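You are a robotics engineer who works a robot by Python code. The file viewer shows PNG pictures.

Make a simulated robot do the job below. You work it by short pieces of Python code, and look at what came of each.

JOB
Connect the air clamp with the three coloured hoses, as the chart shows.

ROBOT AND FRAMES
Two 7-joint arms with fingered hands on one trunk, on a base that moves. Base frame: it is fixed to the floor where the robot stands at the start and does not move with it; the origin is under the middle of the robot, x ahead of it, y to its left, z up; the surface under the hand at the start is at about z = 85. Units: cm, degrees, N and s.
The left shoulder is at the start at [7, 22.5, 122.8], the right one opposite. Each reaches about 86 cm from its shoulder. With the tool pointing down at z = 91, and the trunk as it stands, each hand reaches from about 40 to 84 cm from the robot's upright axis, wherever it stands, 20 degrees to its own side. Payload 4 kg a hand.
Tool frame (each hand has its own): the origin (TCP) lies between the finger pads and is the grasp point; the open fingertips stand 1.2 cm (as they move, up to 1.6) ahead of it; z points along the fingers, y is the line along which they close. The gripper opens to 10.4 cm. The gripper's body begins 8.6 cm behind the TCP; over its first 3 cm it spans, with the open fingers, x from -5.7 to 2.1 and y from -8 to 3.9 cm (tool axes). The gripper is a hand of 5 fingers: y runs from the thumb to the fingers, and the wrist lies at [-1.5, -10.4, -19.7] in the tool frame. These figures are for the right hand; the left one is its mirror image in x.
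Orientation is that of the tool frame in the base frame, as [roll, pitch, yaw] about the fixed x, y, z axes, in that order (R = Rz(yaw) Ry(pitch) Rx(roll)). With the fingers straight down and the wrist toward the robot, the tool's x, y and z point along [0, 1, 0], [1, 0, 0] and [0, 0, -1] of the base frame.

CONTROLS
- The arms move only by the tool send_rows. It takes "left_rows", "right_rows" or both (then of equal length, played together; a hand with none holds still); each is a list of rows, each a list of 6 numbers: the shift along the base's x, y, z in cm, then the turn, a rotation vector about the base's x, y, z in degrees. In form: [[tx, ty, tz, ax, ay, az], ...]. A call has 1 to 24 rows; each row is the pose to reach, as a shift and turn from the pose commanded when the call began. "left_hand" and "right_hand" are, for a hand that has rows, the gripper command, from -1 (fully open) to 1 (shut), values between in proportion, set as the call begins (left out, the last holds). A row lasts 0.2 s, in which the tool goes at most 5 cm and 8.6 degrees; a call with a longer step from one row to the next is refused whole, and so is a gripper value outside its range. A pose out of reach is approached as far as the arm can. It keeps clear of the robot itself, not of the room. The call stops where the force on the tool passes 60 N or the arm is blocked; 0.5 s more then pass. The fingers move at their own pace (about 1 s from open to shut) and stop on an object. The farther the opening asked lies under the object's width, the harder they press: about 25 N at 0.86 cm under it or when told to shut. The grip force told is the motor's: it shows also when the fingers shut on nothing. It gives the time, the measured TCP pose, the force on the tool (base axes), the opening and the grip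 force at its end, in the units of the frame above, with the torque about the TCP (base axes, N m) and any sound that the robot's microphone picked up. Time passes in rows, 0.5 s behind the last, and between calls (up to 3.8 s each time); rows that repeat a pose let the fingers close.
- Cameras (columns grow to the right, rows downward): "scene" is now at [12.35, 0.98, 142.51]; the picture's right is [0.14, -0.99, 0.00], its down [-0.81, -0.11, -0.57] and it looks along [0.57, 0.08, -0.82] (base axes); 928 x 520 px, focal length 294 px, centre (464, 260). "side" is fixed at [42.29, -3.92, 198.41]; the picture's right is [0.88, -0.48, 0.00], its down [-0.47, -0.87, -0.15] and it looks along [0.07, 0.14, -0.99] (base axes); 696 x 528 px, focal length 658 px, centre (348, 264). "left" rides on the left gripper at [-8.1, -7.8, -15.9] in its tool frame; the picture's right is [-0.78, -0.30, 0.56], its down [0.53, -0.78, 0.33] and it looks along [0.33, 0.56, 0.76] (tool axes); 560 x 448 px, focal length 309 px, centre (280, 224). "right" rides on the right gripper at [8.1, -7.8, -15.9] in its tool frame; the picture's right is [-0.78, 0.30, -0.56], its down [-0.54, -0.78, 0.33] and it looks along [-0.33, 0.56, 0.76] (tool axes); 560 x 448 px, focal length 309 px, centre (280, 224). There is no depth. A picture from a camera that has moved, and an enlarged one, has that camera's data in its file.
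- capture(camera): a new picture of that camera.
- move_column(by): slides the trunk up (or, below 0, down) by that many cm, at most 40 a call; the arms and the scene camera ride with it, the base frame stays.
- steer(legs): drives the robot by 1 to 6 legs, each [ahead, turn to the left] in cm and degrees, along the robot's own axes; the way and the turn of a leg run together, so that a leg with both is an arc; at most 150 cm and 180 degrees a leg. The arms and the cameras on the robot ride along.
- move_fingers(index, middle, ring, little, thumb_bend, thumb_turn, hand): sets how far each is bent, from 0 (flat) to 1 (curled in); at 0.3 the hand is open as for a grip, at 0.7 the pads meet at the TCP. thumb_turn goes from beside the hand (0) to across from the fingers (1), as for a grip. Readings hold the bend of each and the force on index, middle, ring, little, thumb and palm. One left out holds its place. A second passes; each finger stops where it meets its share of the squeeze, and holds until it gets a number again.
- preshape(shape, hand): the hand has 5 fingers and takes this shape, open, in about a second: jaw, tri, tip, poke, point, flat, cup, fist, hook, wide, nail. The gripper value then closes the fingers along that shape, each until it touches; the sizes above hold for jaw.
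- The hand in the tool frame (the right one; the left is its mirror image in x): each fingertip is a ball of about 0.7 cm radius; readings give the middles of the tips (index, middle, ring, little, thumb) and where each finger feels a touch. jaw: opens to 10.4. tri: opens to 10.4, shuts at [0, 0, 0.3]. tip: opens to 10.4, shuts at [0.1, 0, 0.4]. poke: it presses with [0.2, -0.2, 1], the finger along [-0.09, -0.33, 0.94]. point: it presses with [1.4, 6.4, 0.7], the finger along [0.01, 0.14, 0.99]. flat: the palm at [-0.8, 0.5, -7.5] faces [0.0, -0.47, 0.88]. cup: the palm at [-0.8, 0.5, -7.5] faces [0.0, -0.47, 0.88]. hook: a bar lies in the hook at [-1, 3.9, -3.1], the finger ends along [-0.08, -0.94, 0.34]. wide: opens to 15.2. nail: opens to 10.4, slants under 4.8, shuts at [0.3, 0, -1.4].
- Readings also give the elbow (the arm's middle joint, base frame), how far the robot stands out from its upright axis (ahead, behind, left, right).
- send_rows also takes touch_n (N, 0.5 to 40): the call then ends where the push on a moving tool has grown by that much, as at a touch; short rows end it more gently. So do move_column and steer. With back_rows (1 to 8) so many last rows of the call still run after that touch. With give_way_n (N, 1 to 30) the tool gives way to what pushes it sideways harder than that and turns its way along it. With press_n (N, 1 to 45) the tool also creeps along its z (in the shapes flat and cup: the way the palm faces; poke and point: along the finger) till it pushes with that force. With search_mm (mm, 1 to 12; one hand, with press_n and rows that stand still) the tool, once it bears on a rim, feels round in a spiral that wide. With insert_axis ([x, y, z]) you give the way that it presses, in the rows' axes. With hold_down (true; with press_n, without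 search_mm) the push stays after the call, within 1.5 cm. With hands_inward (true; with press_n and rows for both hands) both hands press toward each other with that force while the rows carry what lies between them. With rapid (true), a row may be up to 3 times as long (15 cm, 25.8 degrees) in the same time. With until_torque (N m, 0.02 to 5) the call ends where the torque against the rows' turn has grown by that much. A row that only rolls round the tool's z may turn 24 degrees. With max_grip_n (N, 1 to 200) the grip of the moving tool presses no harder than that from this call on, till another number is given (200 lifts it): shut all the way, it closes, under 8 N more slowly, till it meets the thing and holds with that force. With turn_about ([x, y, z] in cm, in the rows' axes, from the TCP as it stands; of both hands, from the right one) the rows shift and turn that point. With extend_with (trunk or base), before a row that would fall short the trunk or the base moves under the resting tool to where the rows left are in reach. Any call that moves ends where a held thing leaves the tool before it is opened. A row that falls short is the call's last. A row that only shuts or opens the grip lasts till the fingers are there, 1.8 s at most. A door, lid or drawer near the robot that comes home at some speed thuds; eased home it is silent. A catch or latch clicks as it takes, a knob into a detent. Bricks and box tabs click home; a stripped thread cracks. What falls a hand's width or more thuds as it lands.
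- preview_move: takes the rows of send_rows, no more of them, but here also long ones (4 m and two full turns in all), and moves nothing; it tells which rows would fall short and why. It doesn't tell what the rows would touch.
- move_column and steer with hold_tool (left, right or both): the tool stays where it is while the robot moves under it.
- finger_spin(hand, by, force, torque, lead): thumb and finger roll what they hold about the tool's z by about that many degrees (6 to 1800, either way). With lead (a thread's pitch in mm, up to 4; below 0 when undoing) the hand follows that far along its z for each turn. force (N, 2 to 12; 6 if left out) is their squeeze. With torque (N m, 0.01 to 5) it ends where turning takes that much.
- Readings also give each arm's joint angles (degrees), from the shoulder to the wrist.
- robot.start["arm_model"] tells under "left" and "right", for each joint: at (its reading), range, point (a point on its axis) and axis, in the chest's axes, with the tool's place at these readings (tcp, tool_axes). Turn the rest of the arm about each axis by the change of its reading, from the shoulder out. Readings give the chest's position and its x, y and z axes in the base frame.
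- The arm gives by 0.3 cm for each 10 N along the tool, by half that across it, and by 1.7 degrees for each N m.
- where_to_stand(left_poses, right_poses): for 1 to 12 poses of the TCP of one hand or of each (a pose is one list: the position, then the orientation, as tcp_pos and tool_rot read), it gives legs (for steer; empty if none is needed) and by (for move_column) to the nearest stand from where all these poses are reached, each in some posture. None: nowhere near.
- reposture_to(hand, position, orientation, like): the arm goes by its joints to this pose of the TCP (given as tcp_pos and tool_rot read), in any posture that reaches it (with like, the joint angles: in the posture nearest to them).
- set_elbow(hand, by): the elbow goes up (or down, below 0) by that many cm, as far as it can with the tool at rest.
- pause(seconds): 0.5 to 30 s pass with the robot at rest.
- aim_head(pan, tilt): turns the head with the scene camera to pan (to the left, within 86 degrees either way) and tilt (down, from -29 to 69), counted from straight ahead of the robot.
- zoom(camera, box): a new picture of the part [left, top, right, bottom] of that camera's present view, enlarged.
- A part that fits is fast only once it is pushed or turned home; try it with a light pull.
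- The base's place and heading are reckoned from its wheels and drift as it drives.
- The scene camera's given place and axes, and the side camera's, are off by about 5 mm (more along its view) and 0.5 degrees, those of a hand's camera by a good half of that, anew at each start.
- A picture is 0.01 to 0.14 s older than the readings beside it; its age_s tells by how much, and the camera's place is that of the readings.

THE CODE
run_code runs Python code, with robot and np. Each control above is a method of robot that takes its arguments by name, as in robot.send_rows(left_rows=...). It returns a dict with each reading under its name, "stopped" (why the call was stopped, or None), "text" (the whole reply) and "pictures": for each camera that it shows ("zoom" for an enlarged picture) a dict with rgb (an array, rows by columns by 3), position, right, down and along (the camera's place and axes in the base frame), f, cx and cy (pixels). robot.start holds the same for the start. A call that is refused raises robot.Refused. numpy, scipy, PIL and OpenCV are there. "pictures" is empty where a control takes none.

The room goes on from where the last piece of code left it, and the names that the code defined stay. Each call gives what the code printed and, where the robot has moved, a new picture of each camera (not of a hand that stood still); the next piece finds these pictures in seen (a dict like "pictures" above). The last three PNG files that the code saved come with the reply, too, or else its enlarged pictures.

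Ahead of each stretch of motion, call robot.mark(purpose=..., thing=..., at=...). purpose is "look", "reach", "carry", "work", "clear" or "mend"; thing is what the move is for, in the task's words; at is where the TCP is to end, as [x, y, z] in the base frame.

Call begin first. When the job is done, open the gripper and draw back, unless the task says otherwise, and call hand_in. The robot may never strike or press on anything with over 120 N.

Request:
begin()

```text
The code runs in /workdir/runs/start0.
time_s: 0.0
left_tcp_pos: [47.43, 25.98, 114.15]
left_tool_rot: [180.0, -0.1, 89.9]
left_ft_force: [-0.1, -0.3, -0.1]
left_ft_torque: [-0.03, 0.0, -0.01]
left_finger_gap: 10.34
left_finger_force: 0.0
left_shape: jaw
left_bend: [0.3, 0.3, 0.3, 0.3, 0.3, 0.97]
left_finger forces: [0.1, 0.0, 0.1, 0.1, 0.0, 0.0]
left_fingertips: [[-0.62, 5.81, 0.27], [1.02, 5.91, 0.43], [2.79, 5.96, -0.02], [4.3, 5.68, -1.93], [0.03, -5.95, 0.1]]
left_joint angles: [65.0, 58.2, -35.9, 126.8, 65.2, -103.3, 51.1]
left_elbow: [24.27, 49.81, 116.27]
right_tcp_pos: [58.71, -23.61, 112.43]
right_tool_rot: [-180.0, -0.1, 90.1]
right_ft_force: [-0.2, -0.1, 0.0]
right_ft_torque: [-0.03, 0.0, 0.02]
right_finger_gap: 10.39
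right_finger_force: 0.0
right_shape: jaw
right_bend: [0.3, 0.3, 0.3, 0.3, 0.3, 0.97]
right_finger forces: [0.1, 0.0, 0.0, 0.0, 0.0, 0.0]
right_fingertips: [[0.63, 5.74, 0.34], [-1.11, 5.88, 0.34], [-2.83, 5.92, 0.08], [-4.32, 5.69, -2.0], [-0.01, -5.91, 0.15]]
right_joint angles: [69.4, 43.9, -44.4, 104.5, -126.9, 97.2, -138.2]
right_elbow: [30.69, -44.33, 115.66]
trunk travel left (down, up): [-72.3, 21.7]
robot x, y, heading: [0.02, 0.0, 0.2]
stands out: [66.3, 27.0, 57.9, 52.5]
chest position: [0.1, -0.08, 122.69]
chest axes: [[1.0, 0.0, -0.0002], [0.0, 1.0, 0.0], [0.0002, 0.0, 1.0]]
head pan, tilt: [7.8, 55.2]
at 0 s; pictures: scene, right, left, side
```

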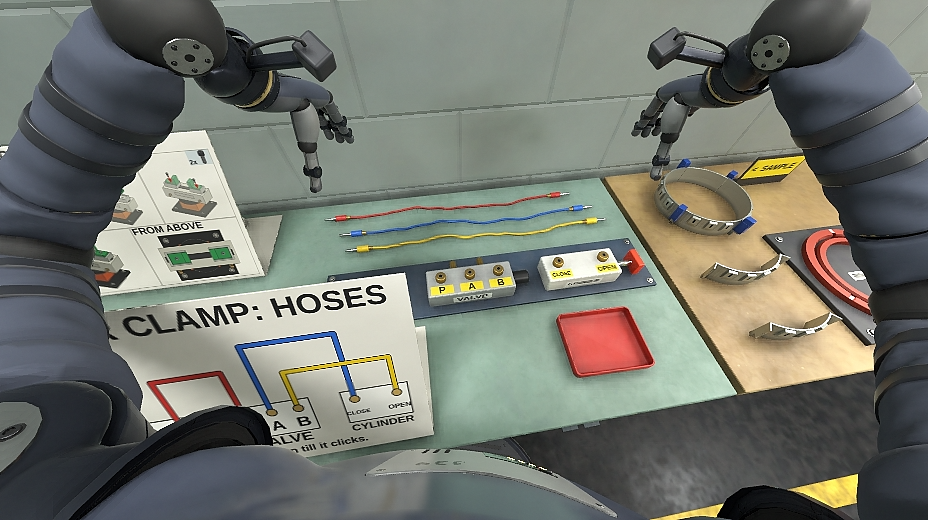

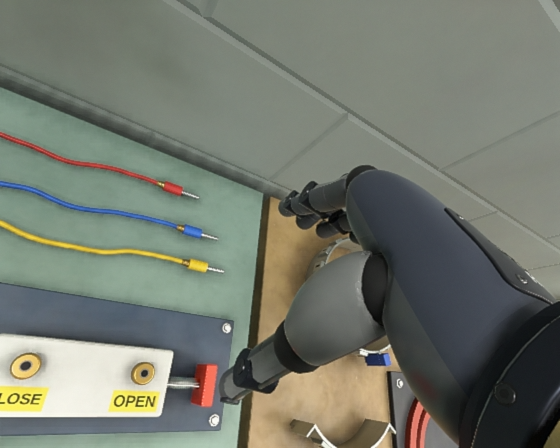

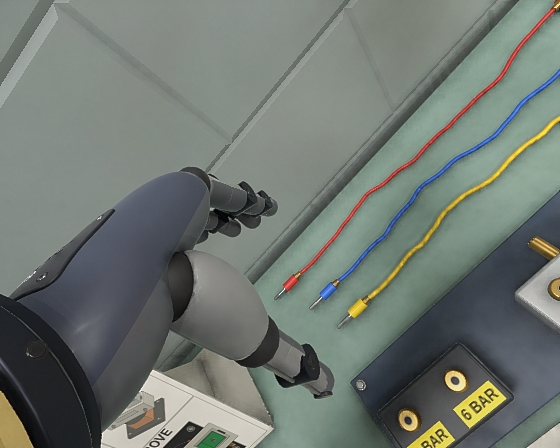

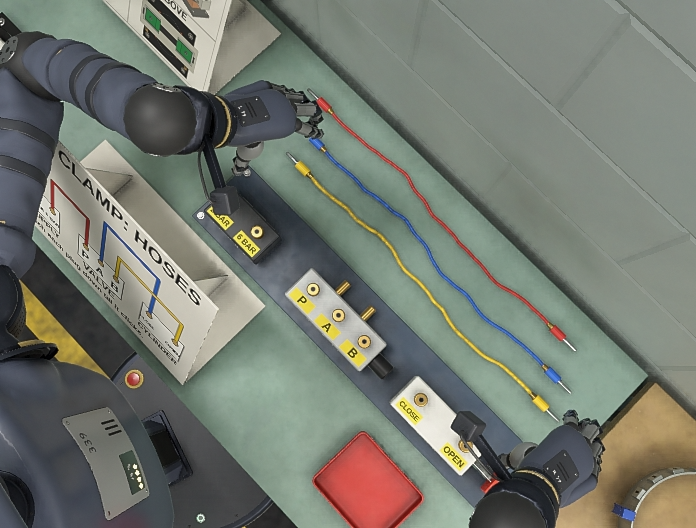

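```python
from PIL import Image
import numpy as np
print(robot.start.keys())
for k,v in robot.start['pictures'].items():
    print(k,{a:b for a,b in v.items() if a!='rgb'})
z=robot.zoom(camera='scene',box=[90,260,450,470])
z=robot.zoom(camera='side',box=[20,130,260,390])
z=robot.zoom(camera='side',box=[180,160,400,390])
print(z['pictures'].keys(), z['text'])
```

```text
dict_keys(['stopped', 'text', 'time_s', 'left_tcp_pos', 'left_tool_rot', 'left_ft_force', 'left_ft_torque', 'left_finger_gap', 'left_finger_force', 'left_shape', 'left_bend', 'left_finger forces', 'left_fingertips', 'left_joint angles', 'left_elbow', 'right_tcp_pos', 'right_tool_rot', 'right_ft_force', 'right_ft_torque', 'right_finger_gap', 'right_finger_force', 'right_shape', 'right_bend', 'right_finger forces', 'right_fingertips', 'right_joint angles', 'right_elbow', 'trunk travel left (down, up)', 'robot x, y, heading', 'stands out', 'chest position', 'chest axes', 'head pan, tilt', 'pictures', 'arm_model'])
scene {'position': array([ 12.35,   0.98, 142.51]), 'right': array([ 0.1353, -0.9908,  0.    ]), 'down': array([-0.8135, -0.1111, -0.5708]), 'along': array([ 0.5656,  0.0772, -0.8211]), 'f': 294.2, 'cx': 464.0, 'cy': 260.0, 'age_s': 0.036}
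right {'position': array([ 50.85, -15.5 , 128.2 ]), 'right': array([ 0.2965, -0.777 ,  0.5553]), 'down': array([-0.7767, -0.5344, -0.3331]), 'along': array([ 0.5556, -0.3325, -0.762 ]), 'f': 308.8, 'cx': 280.0, 'cy': 224.0, 'age_s': 0.034}
left {'position': array([ 39.32,  17.77, 129.96]), 'right': array([-0.2959, -0.7758, -0.5574]), 'down': array([-0.7765,  0.5352, -0.3326]), 'along': array([ 0.5563,  0.3344, -0.7607]), 'f': 308.8, 'cx': 280.0, 'cy': 224.0, 'age_s': 0.046}
side {'position': array([ 42.29,  -3.92, 198.41]), 'right': array([ 0.8795, -0.4759,  0.    ]), 'down': array([-0.4702, -0.8689, -0.1549]), 'along': array([ 0.0737,  0.1362, -0.9879]), 'f': 658.2, 'cx': 348.0, 'cy': 264.0, 'age_s': 0.03}
dict_keys(['zoom']) 2.30 times; it has an f, cx and cy of its own
at 0 s; pictures: 002_zoom.png, 003_zoom.png, 004_zoom.png
```

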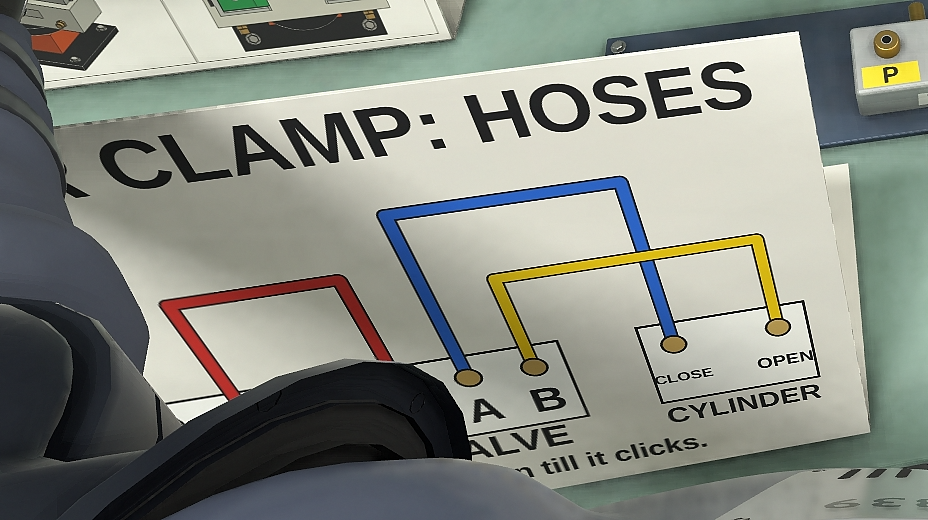

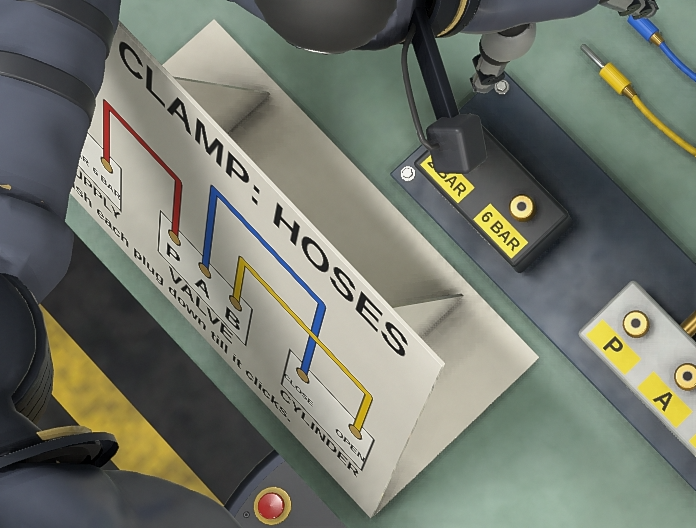

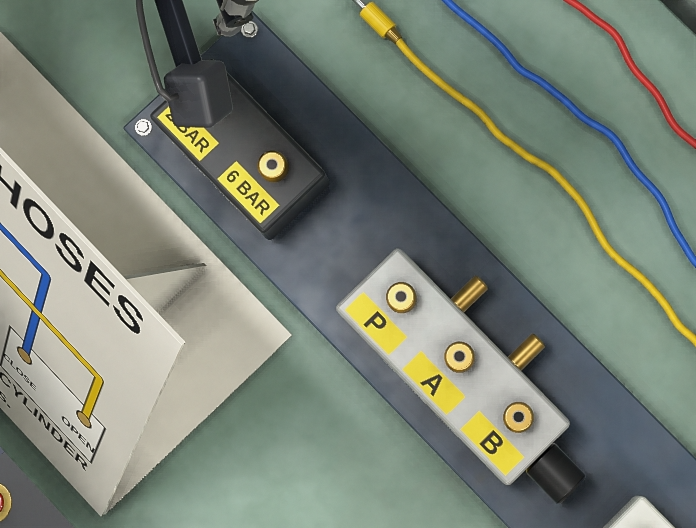

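```python
z=robot.zoom(camera='side',box=[25,170,115,260])
z=robot.zoom(camera='left',box=[260,250,400,350])
z=robot.zoom(camera='right',box=[130,165,250,285])
```

```text
at 0 s; pictures: 005_zoom.png, 006_zoom.png, 007_zoom.png
```

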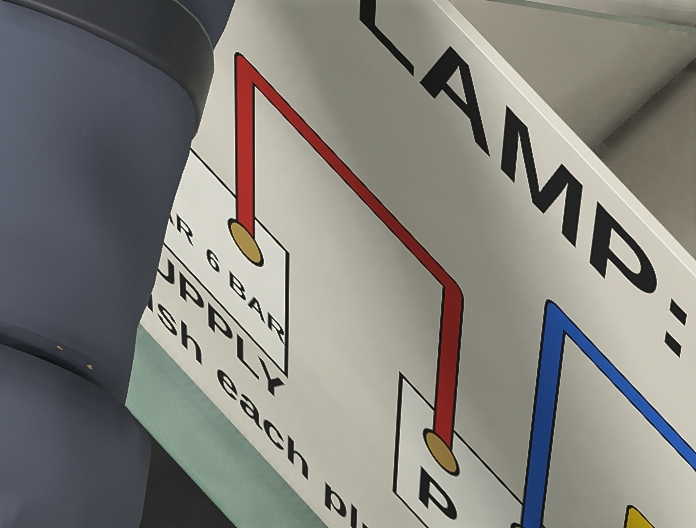

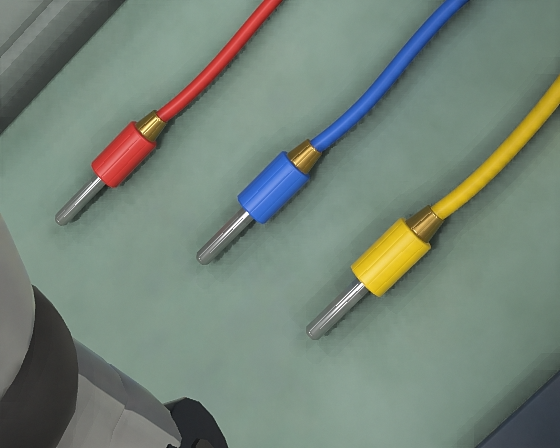

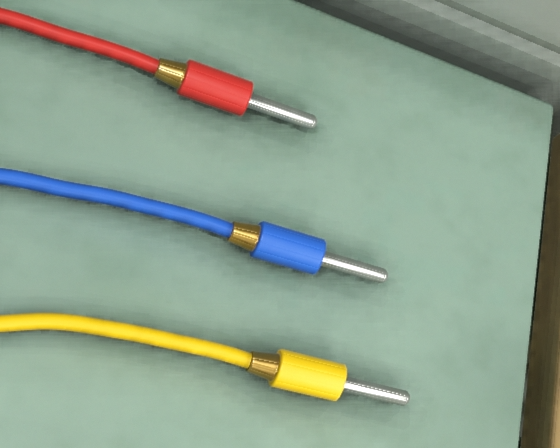

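```python
import cv2
from scipy.spatial.transform import Rotation as Rot
P0=robot.start['pictures']
def ray(p,u,v):
    d=np.array(p['along'])+np.array(p['right'])*(u-p['cx'])/p['f']+np.array(p['down'])*(v-p['cy'])/p['f']
    return np.array(p['position'],float),d/np.linalg.norm(d)
def onz(p,u,v,z):
    o,d=ray(p,u,v); return o+d*(z-o[2])/d[2]
def tri(*obs):
    A=np.zeros((3,3));b=np.zeros(3);rs=[]
    for p,u,v in obs:
        o,d=ray(p,u,v);M=np.eye(3)-np.outer(d,d);A+=M;b+=M@o;rs.append((o,M))
    x=np.linalg.solve(A,b)
    return x,[round(float(np.linalg.norm(M@(x-o))),2) for o,M in rs]
def proj(p,X):
    d=np.array(X,float)-np.array(p['position'])
    z=d@p['along'];return np.array([p['cx']+p['f']*(d@p['right'])/z,p['cy']+p['f']*(d@p['down'])/z])
def zm(cam,box):
    return robot.zoom(camera=cam,box=box)['pictures']['zoom']
np.set_printoptions(precision=2,suppress=True)
Z={}
Z['sc_valve']=zm('scene',[410,235,560,319])
Z['sc_cyl']=zm('scene',[520,225,670,309])
Z['side_cyl']=zm('side',[380,360,520,466])
```

```text
at 0 s; pictures: 008_zoom.png, 009_zoom.png, 010_zoom.png
```

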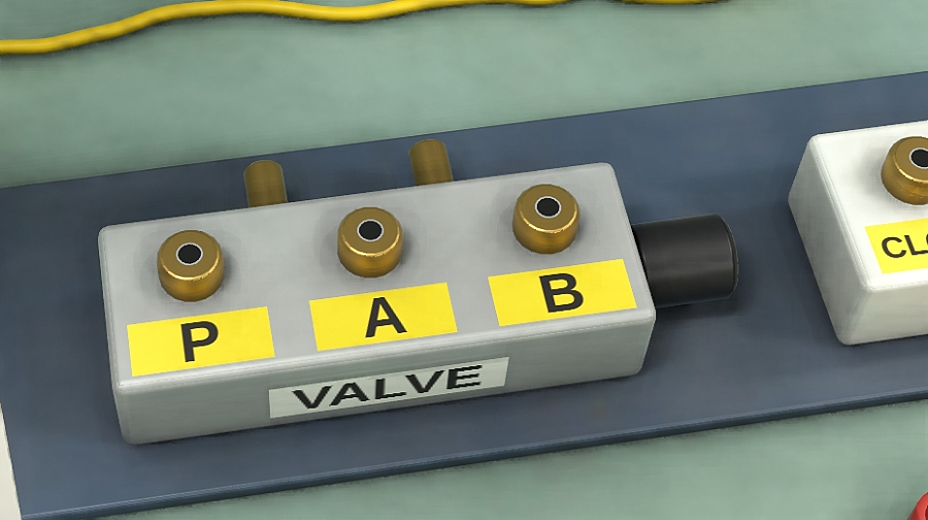

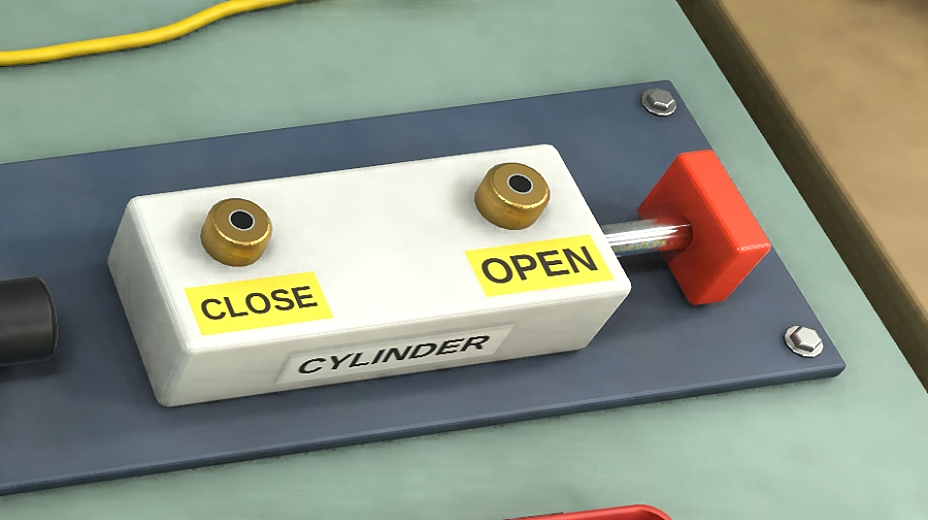

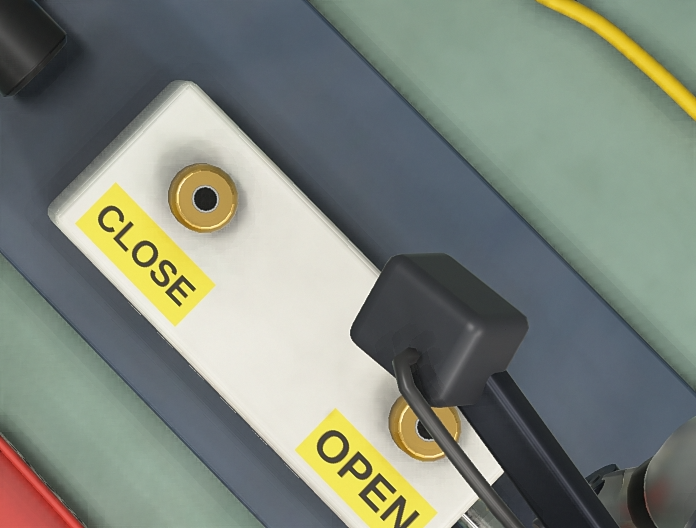

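```python
Z['sc_L']=zm('scene',[300,195,420,262])
Z['sc_R']=zm('scene',[520,175,640,242])
Z['side_R']=zm('side',[490,310,640,424])
```

```text
at 0 s; pictures: 011_zoom.png, 012_zoom.png, 013_zoom.png
```

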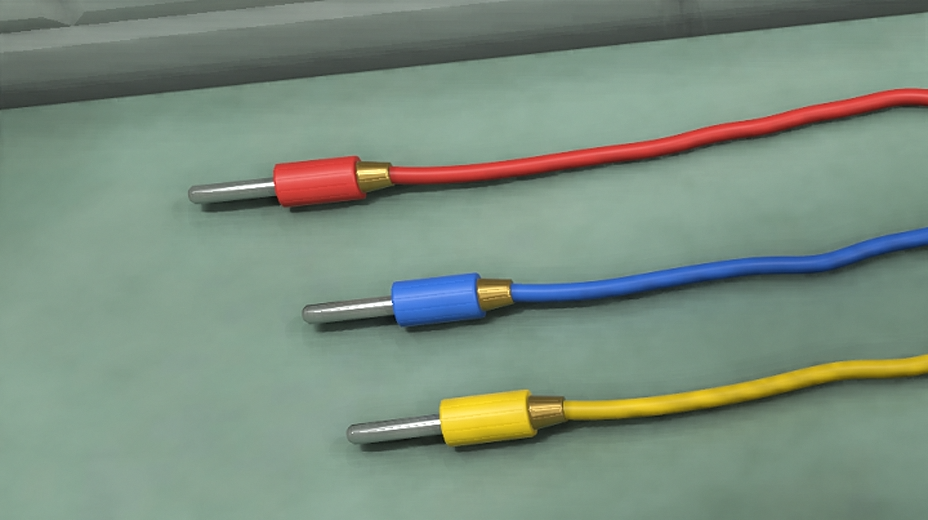

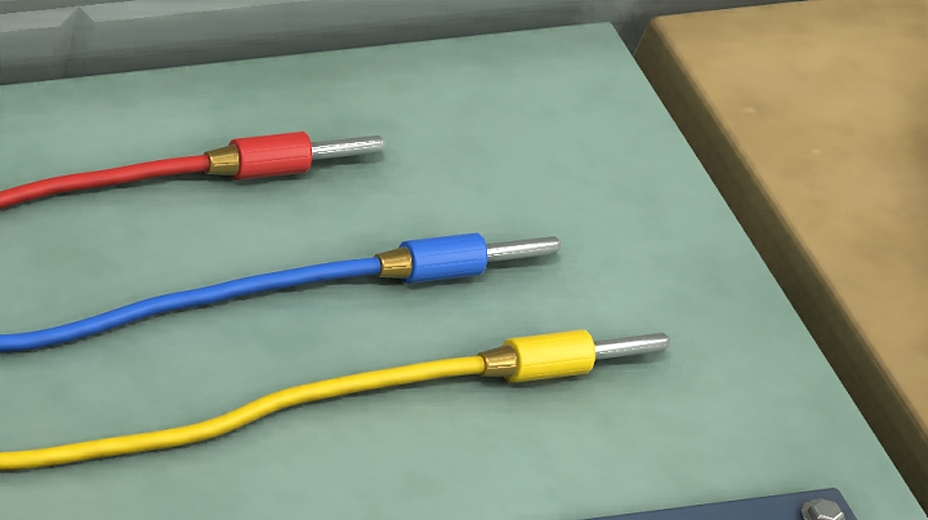

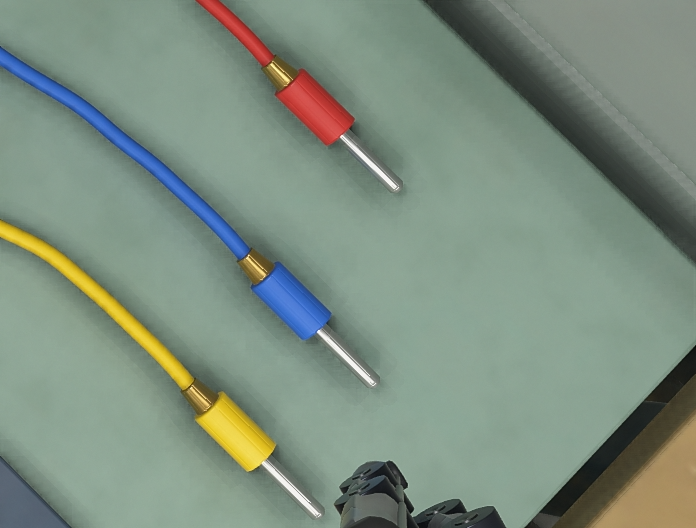

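```python
Z['side_L']=zm('side',[260,80,400,186])
Z['left_sup']=zm('left',[380,320,540,448])
Z['right_cyl']=zm('right',[0,290,200,448])
```

```text
at 0 s; pictures: 014_zoom.png, 015_zoom.png, 016_zoom.png
```

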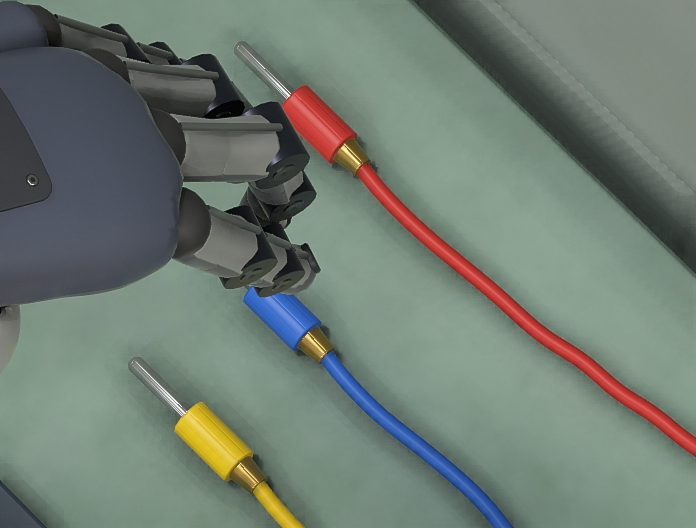

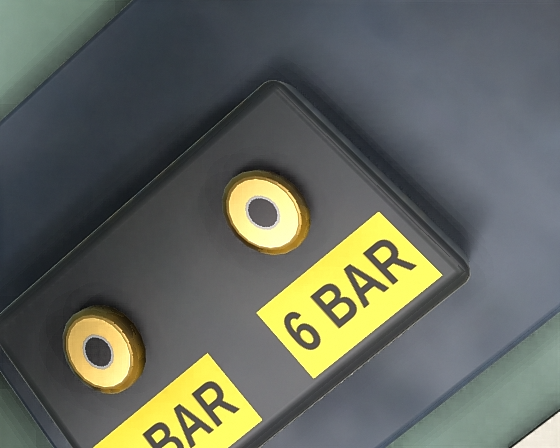

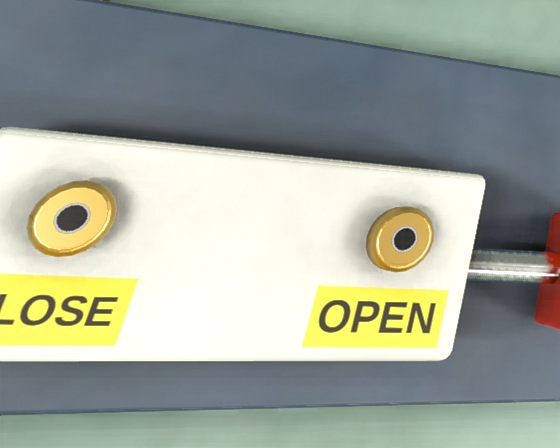

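```python
Z['side_valve']=zm('side',[180,160,400,390])
Z['left_L']=zm('left',[260,250,400,350])
Z['right_R']=zm('right',[130,165,250,285])
S=Z
obs={
'P':[('sc_valve',189,254),('side_valve',401,296)],
'A':[('sc_valve',370,230),('side_valve',459,356)],
'B':[('sc_valve',548,207),('side_valve',519,417)],
'CLOSE':[('sc_cyl',240,220),('side_cyl',205,199),('right_cyl',72,218)],
'OPEN':[('sc_cyl',520,184),('side_cyl',427,427),('right_cyl',404,238)],
'6':[('side_valve',272,164),('left_sup',262,212)],
'rLtip':[('sc_L',188,195),('side_L',237,43),('left_L',58,222)],
'rLend':[('sc_L',391,175),('side_L',363,169),('left_L',162,117)],
'bLtip':[('sc_L',302,315),('left_L',200,262)],
'bLend':[('sc_L',513,293),('side_L',327,357),('left_L',315,147)],
'yLtip':[('sc_L',347,434),('side_L',131,359),('left_L',309,336)],
'yLend':[('sc_L',565,409),('side_L',257,486),('left_L',437,212)],
'rRtip':[('sc_R',384,143),('side_R',401,190),('right_R',317,123)],
'rRend':[('sc_R',207,163),('side_R',269,61),('right_R',157,69)],
'bRtip':[('sc_R',560,244),('side_R',378,386),('right_R',387,276)],
'bRend':[('sc_R',378,266),('side_R',245,256),('right_R',232,231)],
'yRtip':[('sc_R',669,341),('side_R',322,517),('right_R',410,398)],
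'yRend':[('sc_R',481,364),('side_R',189,386),('right_R',251,360)],
}
W={}
for k,o in obs.items():
    W[k],e=tri(*[(Z[a],u,v) for a,u,v in o]);print(k,W[k],e)
for c in 'rby':
    for s in 'LR':
        d=W[c+s+'tip']-W[c+s+'end'];print(c,s,d,np.linalg.norm(d),np.degrees(np.arctan2(d[1],d[0])))
for s in ('left','right'):
    print(s,robot.start['arm_model'][s])
```

```text
P [43.29 10.03 90.86] [0.05, 0.05]
A [44.9   4.21 91.08] [0.0, 0.0]
B [46.58 -1.61 91.15] [0.01, 0.01]
CLOSE [ 49.83 -13.92  91.89] [0.06, 0.24, 0.19]
OPEN [ 52.57 -23.38  91.97] [0.1, 0.2, 0.21]
6 [39.35 23.16 89.93] [0.2, 0.2]
rLtip [59.46 43.81 85.19] [0.46, 0.3, 0.24]
rLend [61.21 37.34 85.23] [0.43, 0.31, 0.23]
bLtip [54.32 37.66 86.17] [0.24, 0.24]
bLend [56.72 31.65 85.25] [0.32, 0.27, 0.21]
yLtip [50.45 34.88 85.34] [0.33, 0.28, 0.21]
yLend [52.25 28.46 85.44] [0.27, 0.21, 0.21]
rRtip [ 77.45 -19.78  85.91] [0.16, 0.26, 0.34]
rRend [ 75.59 -13.47  85.87] [0.16, 0.28, 0.39]
bRtip [ 72.98 -25.37  86.06] [0.13, 0.26, 0.35]
bRend [ 71.14 -19.12  86.02] [0.11, 0.26, 0.32]
yRtip [ 68.77 -28.39  86.18] [0.1, 0.22, 0.3]
yRend [ 66.93 -22.14  86.16] [0.08, 0.24, 0.29]
r L [-1.75  6.46 -0.04] 6.697447347249965 105.14991860823922
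r R [ 1.86 -6.31  0.04] 6.5746673370369875 -73.59707411825842
b L [-2.4   6.02  0.92] 6.5407664696595145 111.71558853138293
b R [ 1.84 -6.25  0.04] 6.51675348605048 -73.6028973006997
y L [-1.8   6.42 -0.09] 6.665763817123264 105.6834689236022
y R [ 1.84 -6.25  0.02] 6.516674220671725 -73.60119016650286
left {'at': [64.98, 58.21, -35.89, 126.79, 65.17, -103.32, 51.07], 'range': [[-66.0, 170.0], [-23.0, 147.0], [-147.0, 147.0], [2.0, 144.0], [-164.0, 164.0], [-115.0, 115.0], [-172.0, 172.0]], 'point': [[6.98, 15.5, 0.01], [6.98, 22.5, 0.01], [11.7, 30.91, -2.2], [24.32, 49.93, -6.29], [29.51, 43.42, -0.54], [36.89, 27.47, 11.11], [40.2, 27.47, 6.72]], 'axis': [[0.0, -1.0, 0.0], [0.4228, 0.0, 0.9062], [-0.4774, -0.85, 0.2227], [0.3762, -0.4268, -0.8224], [-0.35, 0.7564, -0.5526], [-0.6206, -0.6291, -0.468], [-0.6021, 0.0001, 0.7984]], 'slides': [False, False, False, False, False, False, False], 'tcp': [47.34, 25.97, -8.61], 'tool_axes': [[-0.0006, 1.0, -0.0006], [1.0, 0.0006, 0.0004], [0.0004, -0.0006, -1.0]]}
right {'at': [69.4, 43.93, -44.4, 104.51, -126.85, 97.25, -138.17], 'range': [[-66.0, 170.0], [-23.0, 147.0], [-147.0, 147.0], [2.0, 144.0], [-164.0, 164.0], [-115.0, 115.0], [-172.0, 172.0]], 'point': [[6.98, -15.5, 0.01], [6.98, -22.5, 0.01], [13.65, -29.37, -2.5], [30.64, -44.39, -7.36], [37.4, -38.92, -2.18], [48.24, -24.97, 9.32], [51.55, -24.97, 4.93]], 'axis': [[0.0, -1.0, 0.0], [-0.3517, 0.0, -0.9361], [0.6742, -0.6937, -0.2533], [-0.2179, -0.5146, 0.8293], [0.5142, 0.6616, 0.5457], [-0.533, 0.745, -0.401], [0.6017, 0.0006, -0.7988]], 'slides': [False, False, False, False, False, False, False], 'tcp': [58.68, -23.46, -10.4], 'tool_axes': [[-0.0005, 1.0, 0.0003], [1.0, 0.0005, -0.0002], [-0.0002, 0.0003, -1.0]]}
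at 0 s; pictures: 017_zoom.png, 018_zoom.png, 019_zoom.png
```

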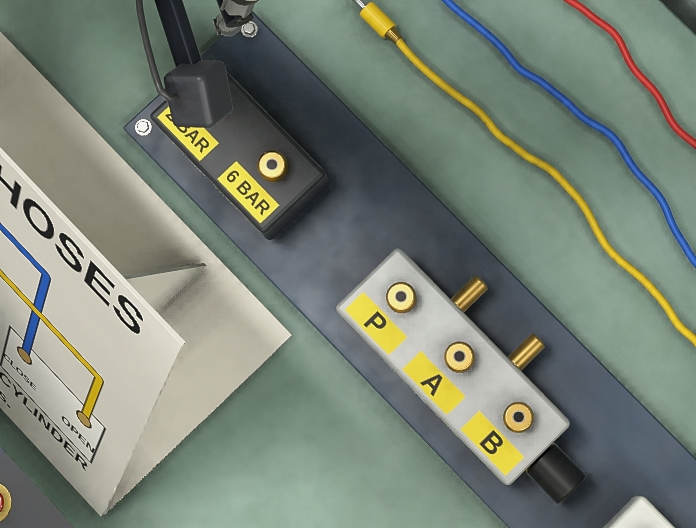

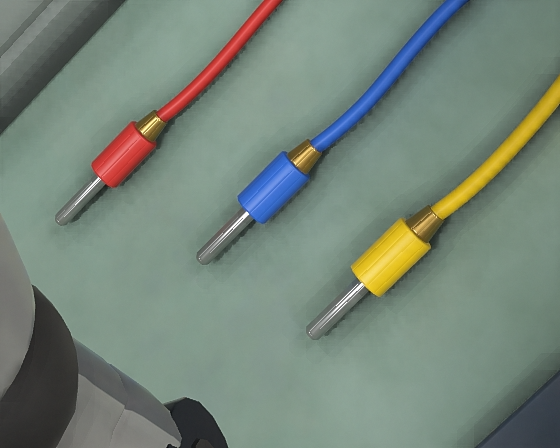

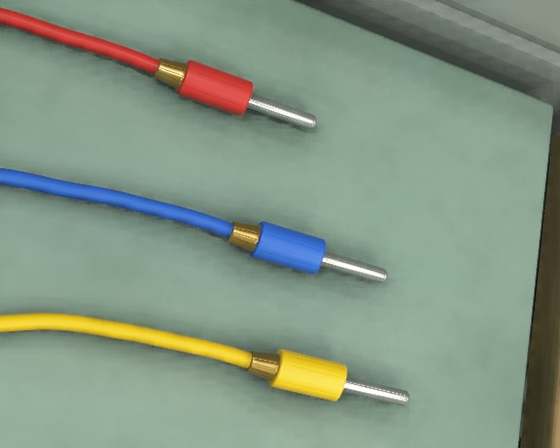

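```python
Z['side_handL']=zm('side',[110,60,350,242])
Z['sc_handL']=zm('scene',[180,10,380,200])
Z['sc_handR']=zm('scene',[600,10,800,200])
sc,sd,lf,rt=[P0[k] for k in ('scene','side','left','right')]
print('chart TR',tri((sc,405,273),(sd,218,307)))
print('chart BR',tri((sc,434,435),(sd,184,384)))
print('chart foot back R',tri((sc,425,326),(sd,265,305)))
print('chart top pt',onz(sd,58,143,105), onz(sc,105,313,105))
print('chart foot back L',onz(sd,107,140,85))
print('table back R',tri((sc,599,178),(sd,648,376),(rt,263,194)))
print('wall',onz(sd,260,0,85),onz(sc,283,212,85))
print('other chart',onz(sc,264,276,85),onz(sd,200,92,85), tri((sc,206,130),(sd,232,0)))
print('other chart foot',onz(sc,282,215,85),onz(sd,281,33,85))
```

```text
chart TR (array([ 30.9 ,  11.11, 111.25]), [0.12, 0.12])
chart BR (array([15.87,  6.95, 82.27]), [0.15, 0.15])
chart foot back R (array([34.7 , 12.27, 84.42]), [0.05, 0.05])
chart top pt [ 20.15  45.31 105.  ] [ 22.66  52.39 105.  ]
chart foot back L [23.39 52.17 85.  ]
table back R (array([ 86.33, -29.23,  84.89]), [0.28, 0.28, 0.38])
wall [60.02 63.25 85.  ] [60.94 56.67 85.  ]
other chart [41.33 51.24 85.  ] [42.15 52.37 85.  ] (array([ 51.49,  48.09, 114.95]), [0.82, 0.82])
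other chart foot [59.87 56.4  85.  ] [60.41 55.56 85.  ]
at 0 s; pictures: 020_zoom.png, 021_zoom.png, 022_zoom.png
```

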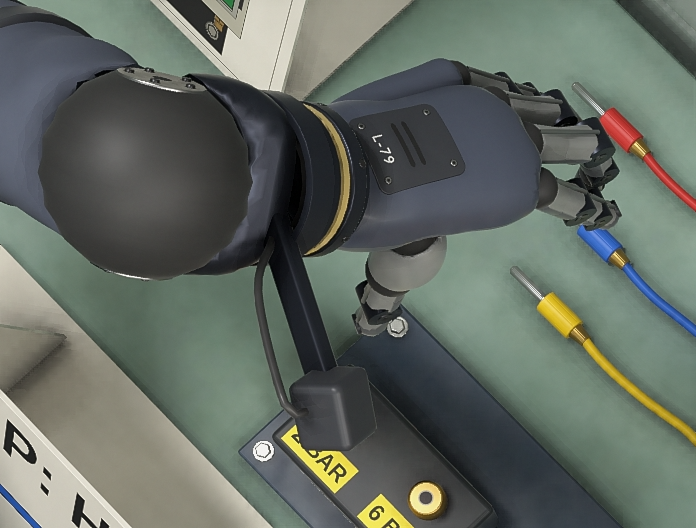

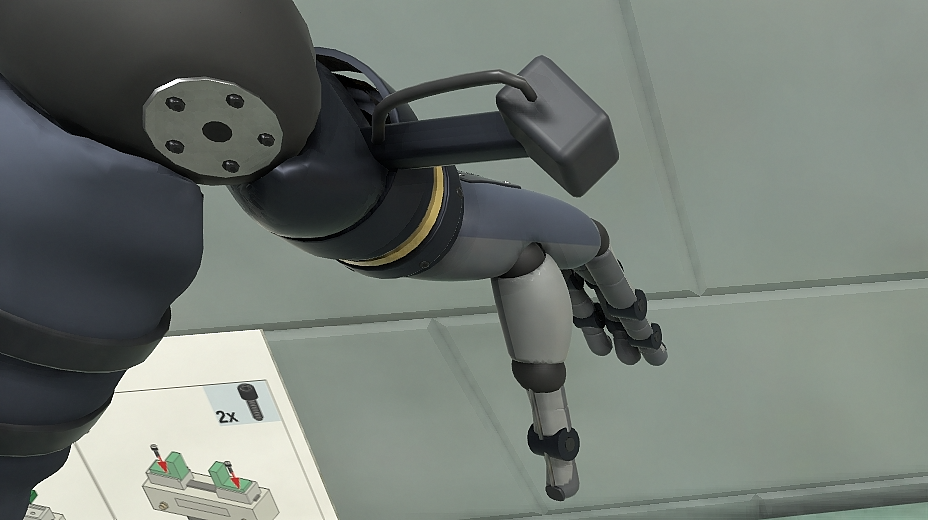

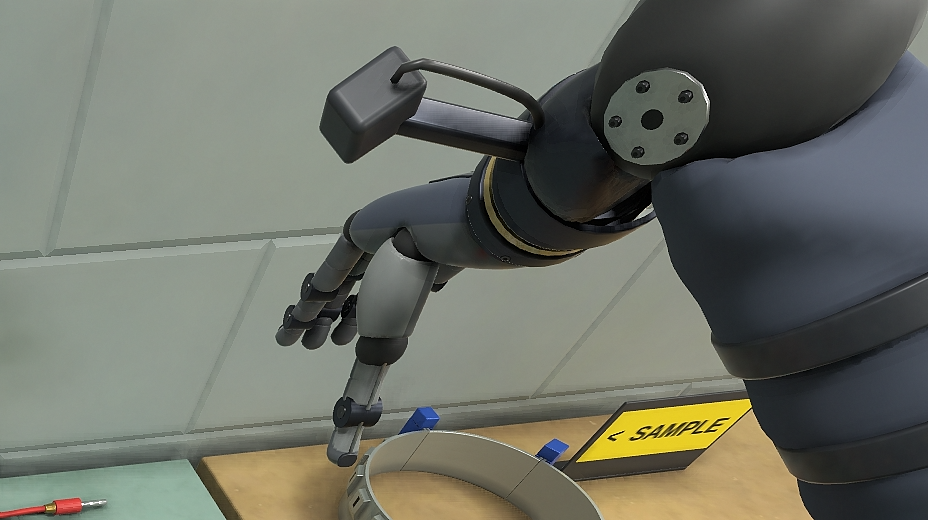

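```python
from scipy.optimize import least_squares
camof={'sc':'scene','side':'side','left':'left','right':'right'}
extra={'chTR':[('sc_0',405,273),('side_0',218,307)],
 'tabR':[('sc_R',611,22),('side_0',648,376),('right_R',552,104)],
 'boltRB':[('sc_cyl',660,98),('right_0',227,327)],
 'boltRF':[('sc_cyl',804,337),('right_0',214,421)],
 'boltLB':[('side_handL',398,326),('left_0',360,385),('sc_0',331,278)],
}
Z['sc_0']=sc;Z['side_0']=sd;Z['left_0']=lf;Z['right_0']=rt
allobs=dict(obs);allobs.update(extra)
keys=list(allobs);cams=['scene','side','left','right']
def adj(p,dx):
    R=Rot.from_rotvec(np.radians(dx[3:])).as_matrix()
    q=dict(p);q['position']=np.array(p['position'])+dx[:3]
    for a in('right','down','along'):q[a]=R@np.array(p[a])
    return q
X0=np.array([tri(*[(Z[a],u,v) for a,u,v in allobs[k]])[0] for k in keys])
def res(x):
    D=x[:24].reshape(4,6);X=x[24:-2].reshape(-1,3);r=[]
    for i,c in enumerate(cams):
        s=1 if i<2 else .55
        r+=list(D[i,:3]/(.35*s))+list(D[i,3:]/(.35*s))
    for k,Xk in zip(keys,X):
        for a,u,v in allobs[k]:
            p=adj(Z[a],D[cams.index(camof[a.split('_')[0]])])
            r+=list((proj(p,Xk)-[u,v])/(1.0 if a.endswith('_0') else 2.0))
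        if k[-3:] in('tip','end'): r.append((Xk[2]-x[-2])/.05)
        if k in('P','A','B'): r.append((Xk[2]-x[-1])/.02)
    r.append((X[keys.index('CLOSE')][2]-X[keys.index('OPEN')][2])/.02)
    return np.array(r)
sol=least_squares(res,np.r_[np.zeros(24),X0.ravel(),85.7,91],loss='soft_l1')
DC=dict(zip(cams,sol.x[:24].reshape(4,6)));print(DC,sol.x[-2:],sol.cost)
W=dict(zip(keys,sol.x[24:-2].reshape(-1,3)))
T=W['OPEN']-W['6'];T[2]=0;T/=np.linalg.norm(T);UP=np.array([0,0,1.]);N=np.cross(UP,T);O=W['P']*[1,1,0]
def tn(X): return np.array([(X-O)@T,(X-O)@N,X[2]])
def xyz(t,n,z): return O+t*T+n*N+z*UP
print(T,N)
for k in keys: print(k,W[k],tn(W[k]))
sdA=adj(sd,DC['side']);scA=adj(sc,DC['scene'])
print('chart BR',tn(onz(sdA,184,384,85)),'foot',tn(onz(sdA,265,305,85)),tn(onz(sdA,107,140,85)))
print('chart2',tn(onz(sdA,200,92,85)),tn(onz(sdA,281,33,85)))
r=robot.preview_move(left_rows=[[5,0,-5,0,0,0]])
print(r)
```

```text
{'scene': array([ 0.1 ,  0.3 , -0.6 , -0.08, -0.04, -0.32]), 'side': array([-0.06, -0.1 , -0.01,  0.07,  0.17,  0.29]), 'left': array([-0.09,  0.02,  0.06,  0.06,  0.03,  0.09]), 'right': array([ 0.07, -0.06,  0.04, -0.02, -0.05, -0.08])} [85.74 91.37] 7.554368484223979
[ 0.28 -0.96  0.  ] [ 0.96  0.28 -0.  ]
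P [42.82  9.95 91.37] [ 0.    0.   91.37]
A [44.5   4.22 91.37] [ 5.98  0.02 91.37]
B [46.18 -1.54 91.37] [11.97  0.03 91.37]
CLOSE [ 49.75 -13.91  91.43] [24.85  0.02 91.43]
OPEN [ 52.53 -23.45  91.43] [34.78  0.04 91.43]
6 [39.04 23.15 90.22] [-13.73   0.04  90.22]
rLtip [58.93 43.43 85.73] [-27.68  24.78  85.73]
rLend [60.68 37.06 85.73] [-21.07  24.69  85.73]
bLtip [54.45 37.76 85.74] [-23.48  18.9   85.74]
bLend [56.25 31.42 85.73] [-16.89  18.87  85.73]
yLtip [50.07 34.66 85.74] [-21.71  13.83  85.74]
yLend [51.89 28.33 85.74] [-15.13  13.82  85.74]
rRtip [ 77.32 -19.77  85.73] [38.14 24.88 85.73]
rRend [ 75.44 -13.46  85.73] [31.56 24.83 85.73]
bRtip [ 72.94 -25.4   85.74] [42.33 19.1  85.74]
bRend [ 71.07 -19.12  85.73] [35.78 19.06 85.73]
yRtip [ 68.77 -28.45  85.74] [44.11 14.26 85.74]
yRend [ 66.92 -22.17  85.74] [37.55 14.22 85.74]
chTR [ 30.54  10.99 111.56] [ -4.42 -11.51 111.56]
tabR [ 86.18 -29.11  84.89] [49.58 30.79 84.89]
boltRB [ 61.57 -31.98  86.3 ] [45.49  6.35 86.3 ]
boltRF [ 50.81 -34.89  86.61] [45.29 -4.79 86.61]
boltLB [42.21 34.48 86.37] [-23.73   6.23  86.37]
chart BR [ -4.37 -26.64  85.  ] foot [-4.58 -7.6  85.  ] [-46.14  -7.6   85.  ]
chart2 [-41.19  10.51  85.  ] [-39.23  28.94  85.  ]
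{'stopped': None, 'text': 'every row is in reach\nleft fingertips at the last pose, as now bent (base frame): [[58.2, 25.4, 108.8], [58.3, 27.1, 108.7], [58.4, 28.8, 109.1], [58.1, 30.3, 111.0], [46.5, 25.9, 108.9]]', 'every row is in reach': '', 'left fingertips at the last pose, as now bent (base frame)': [[58.2, 25.4, 108.8], [58.3, 27.1, 108.7], [58.4, 28.8, 109.1], [58.1, 30.3, 111.0], [46.5, 25.9, 108.9]], 'pictures': {}}
at 0 s; pictures: scene, side
```

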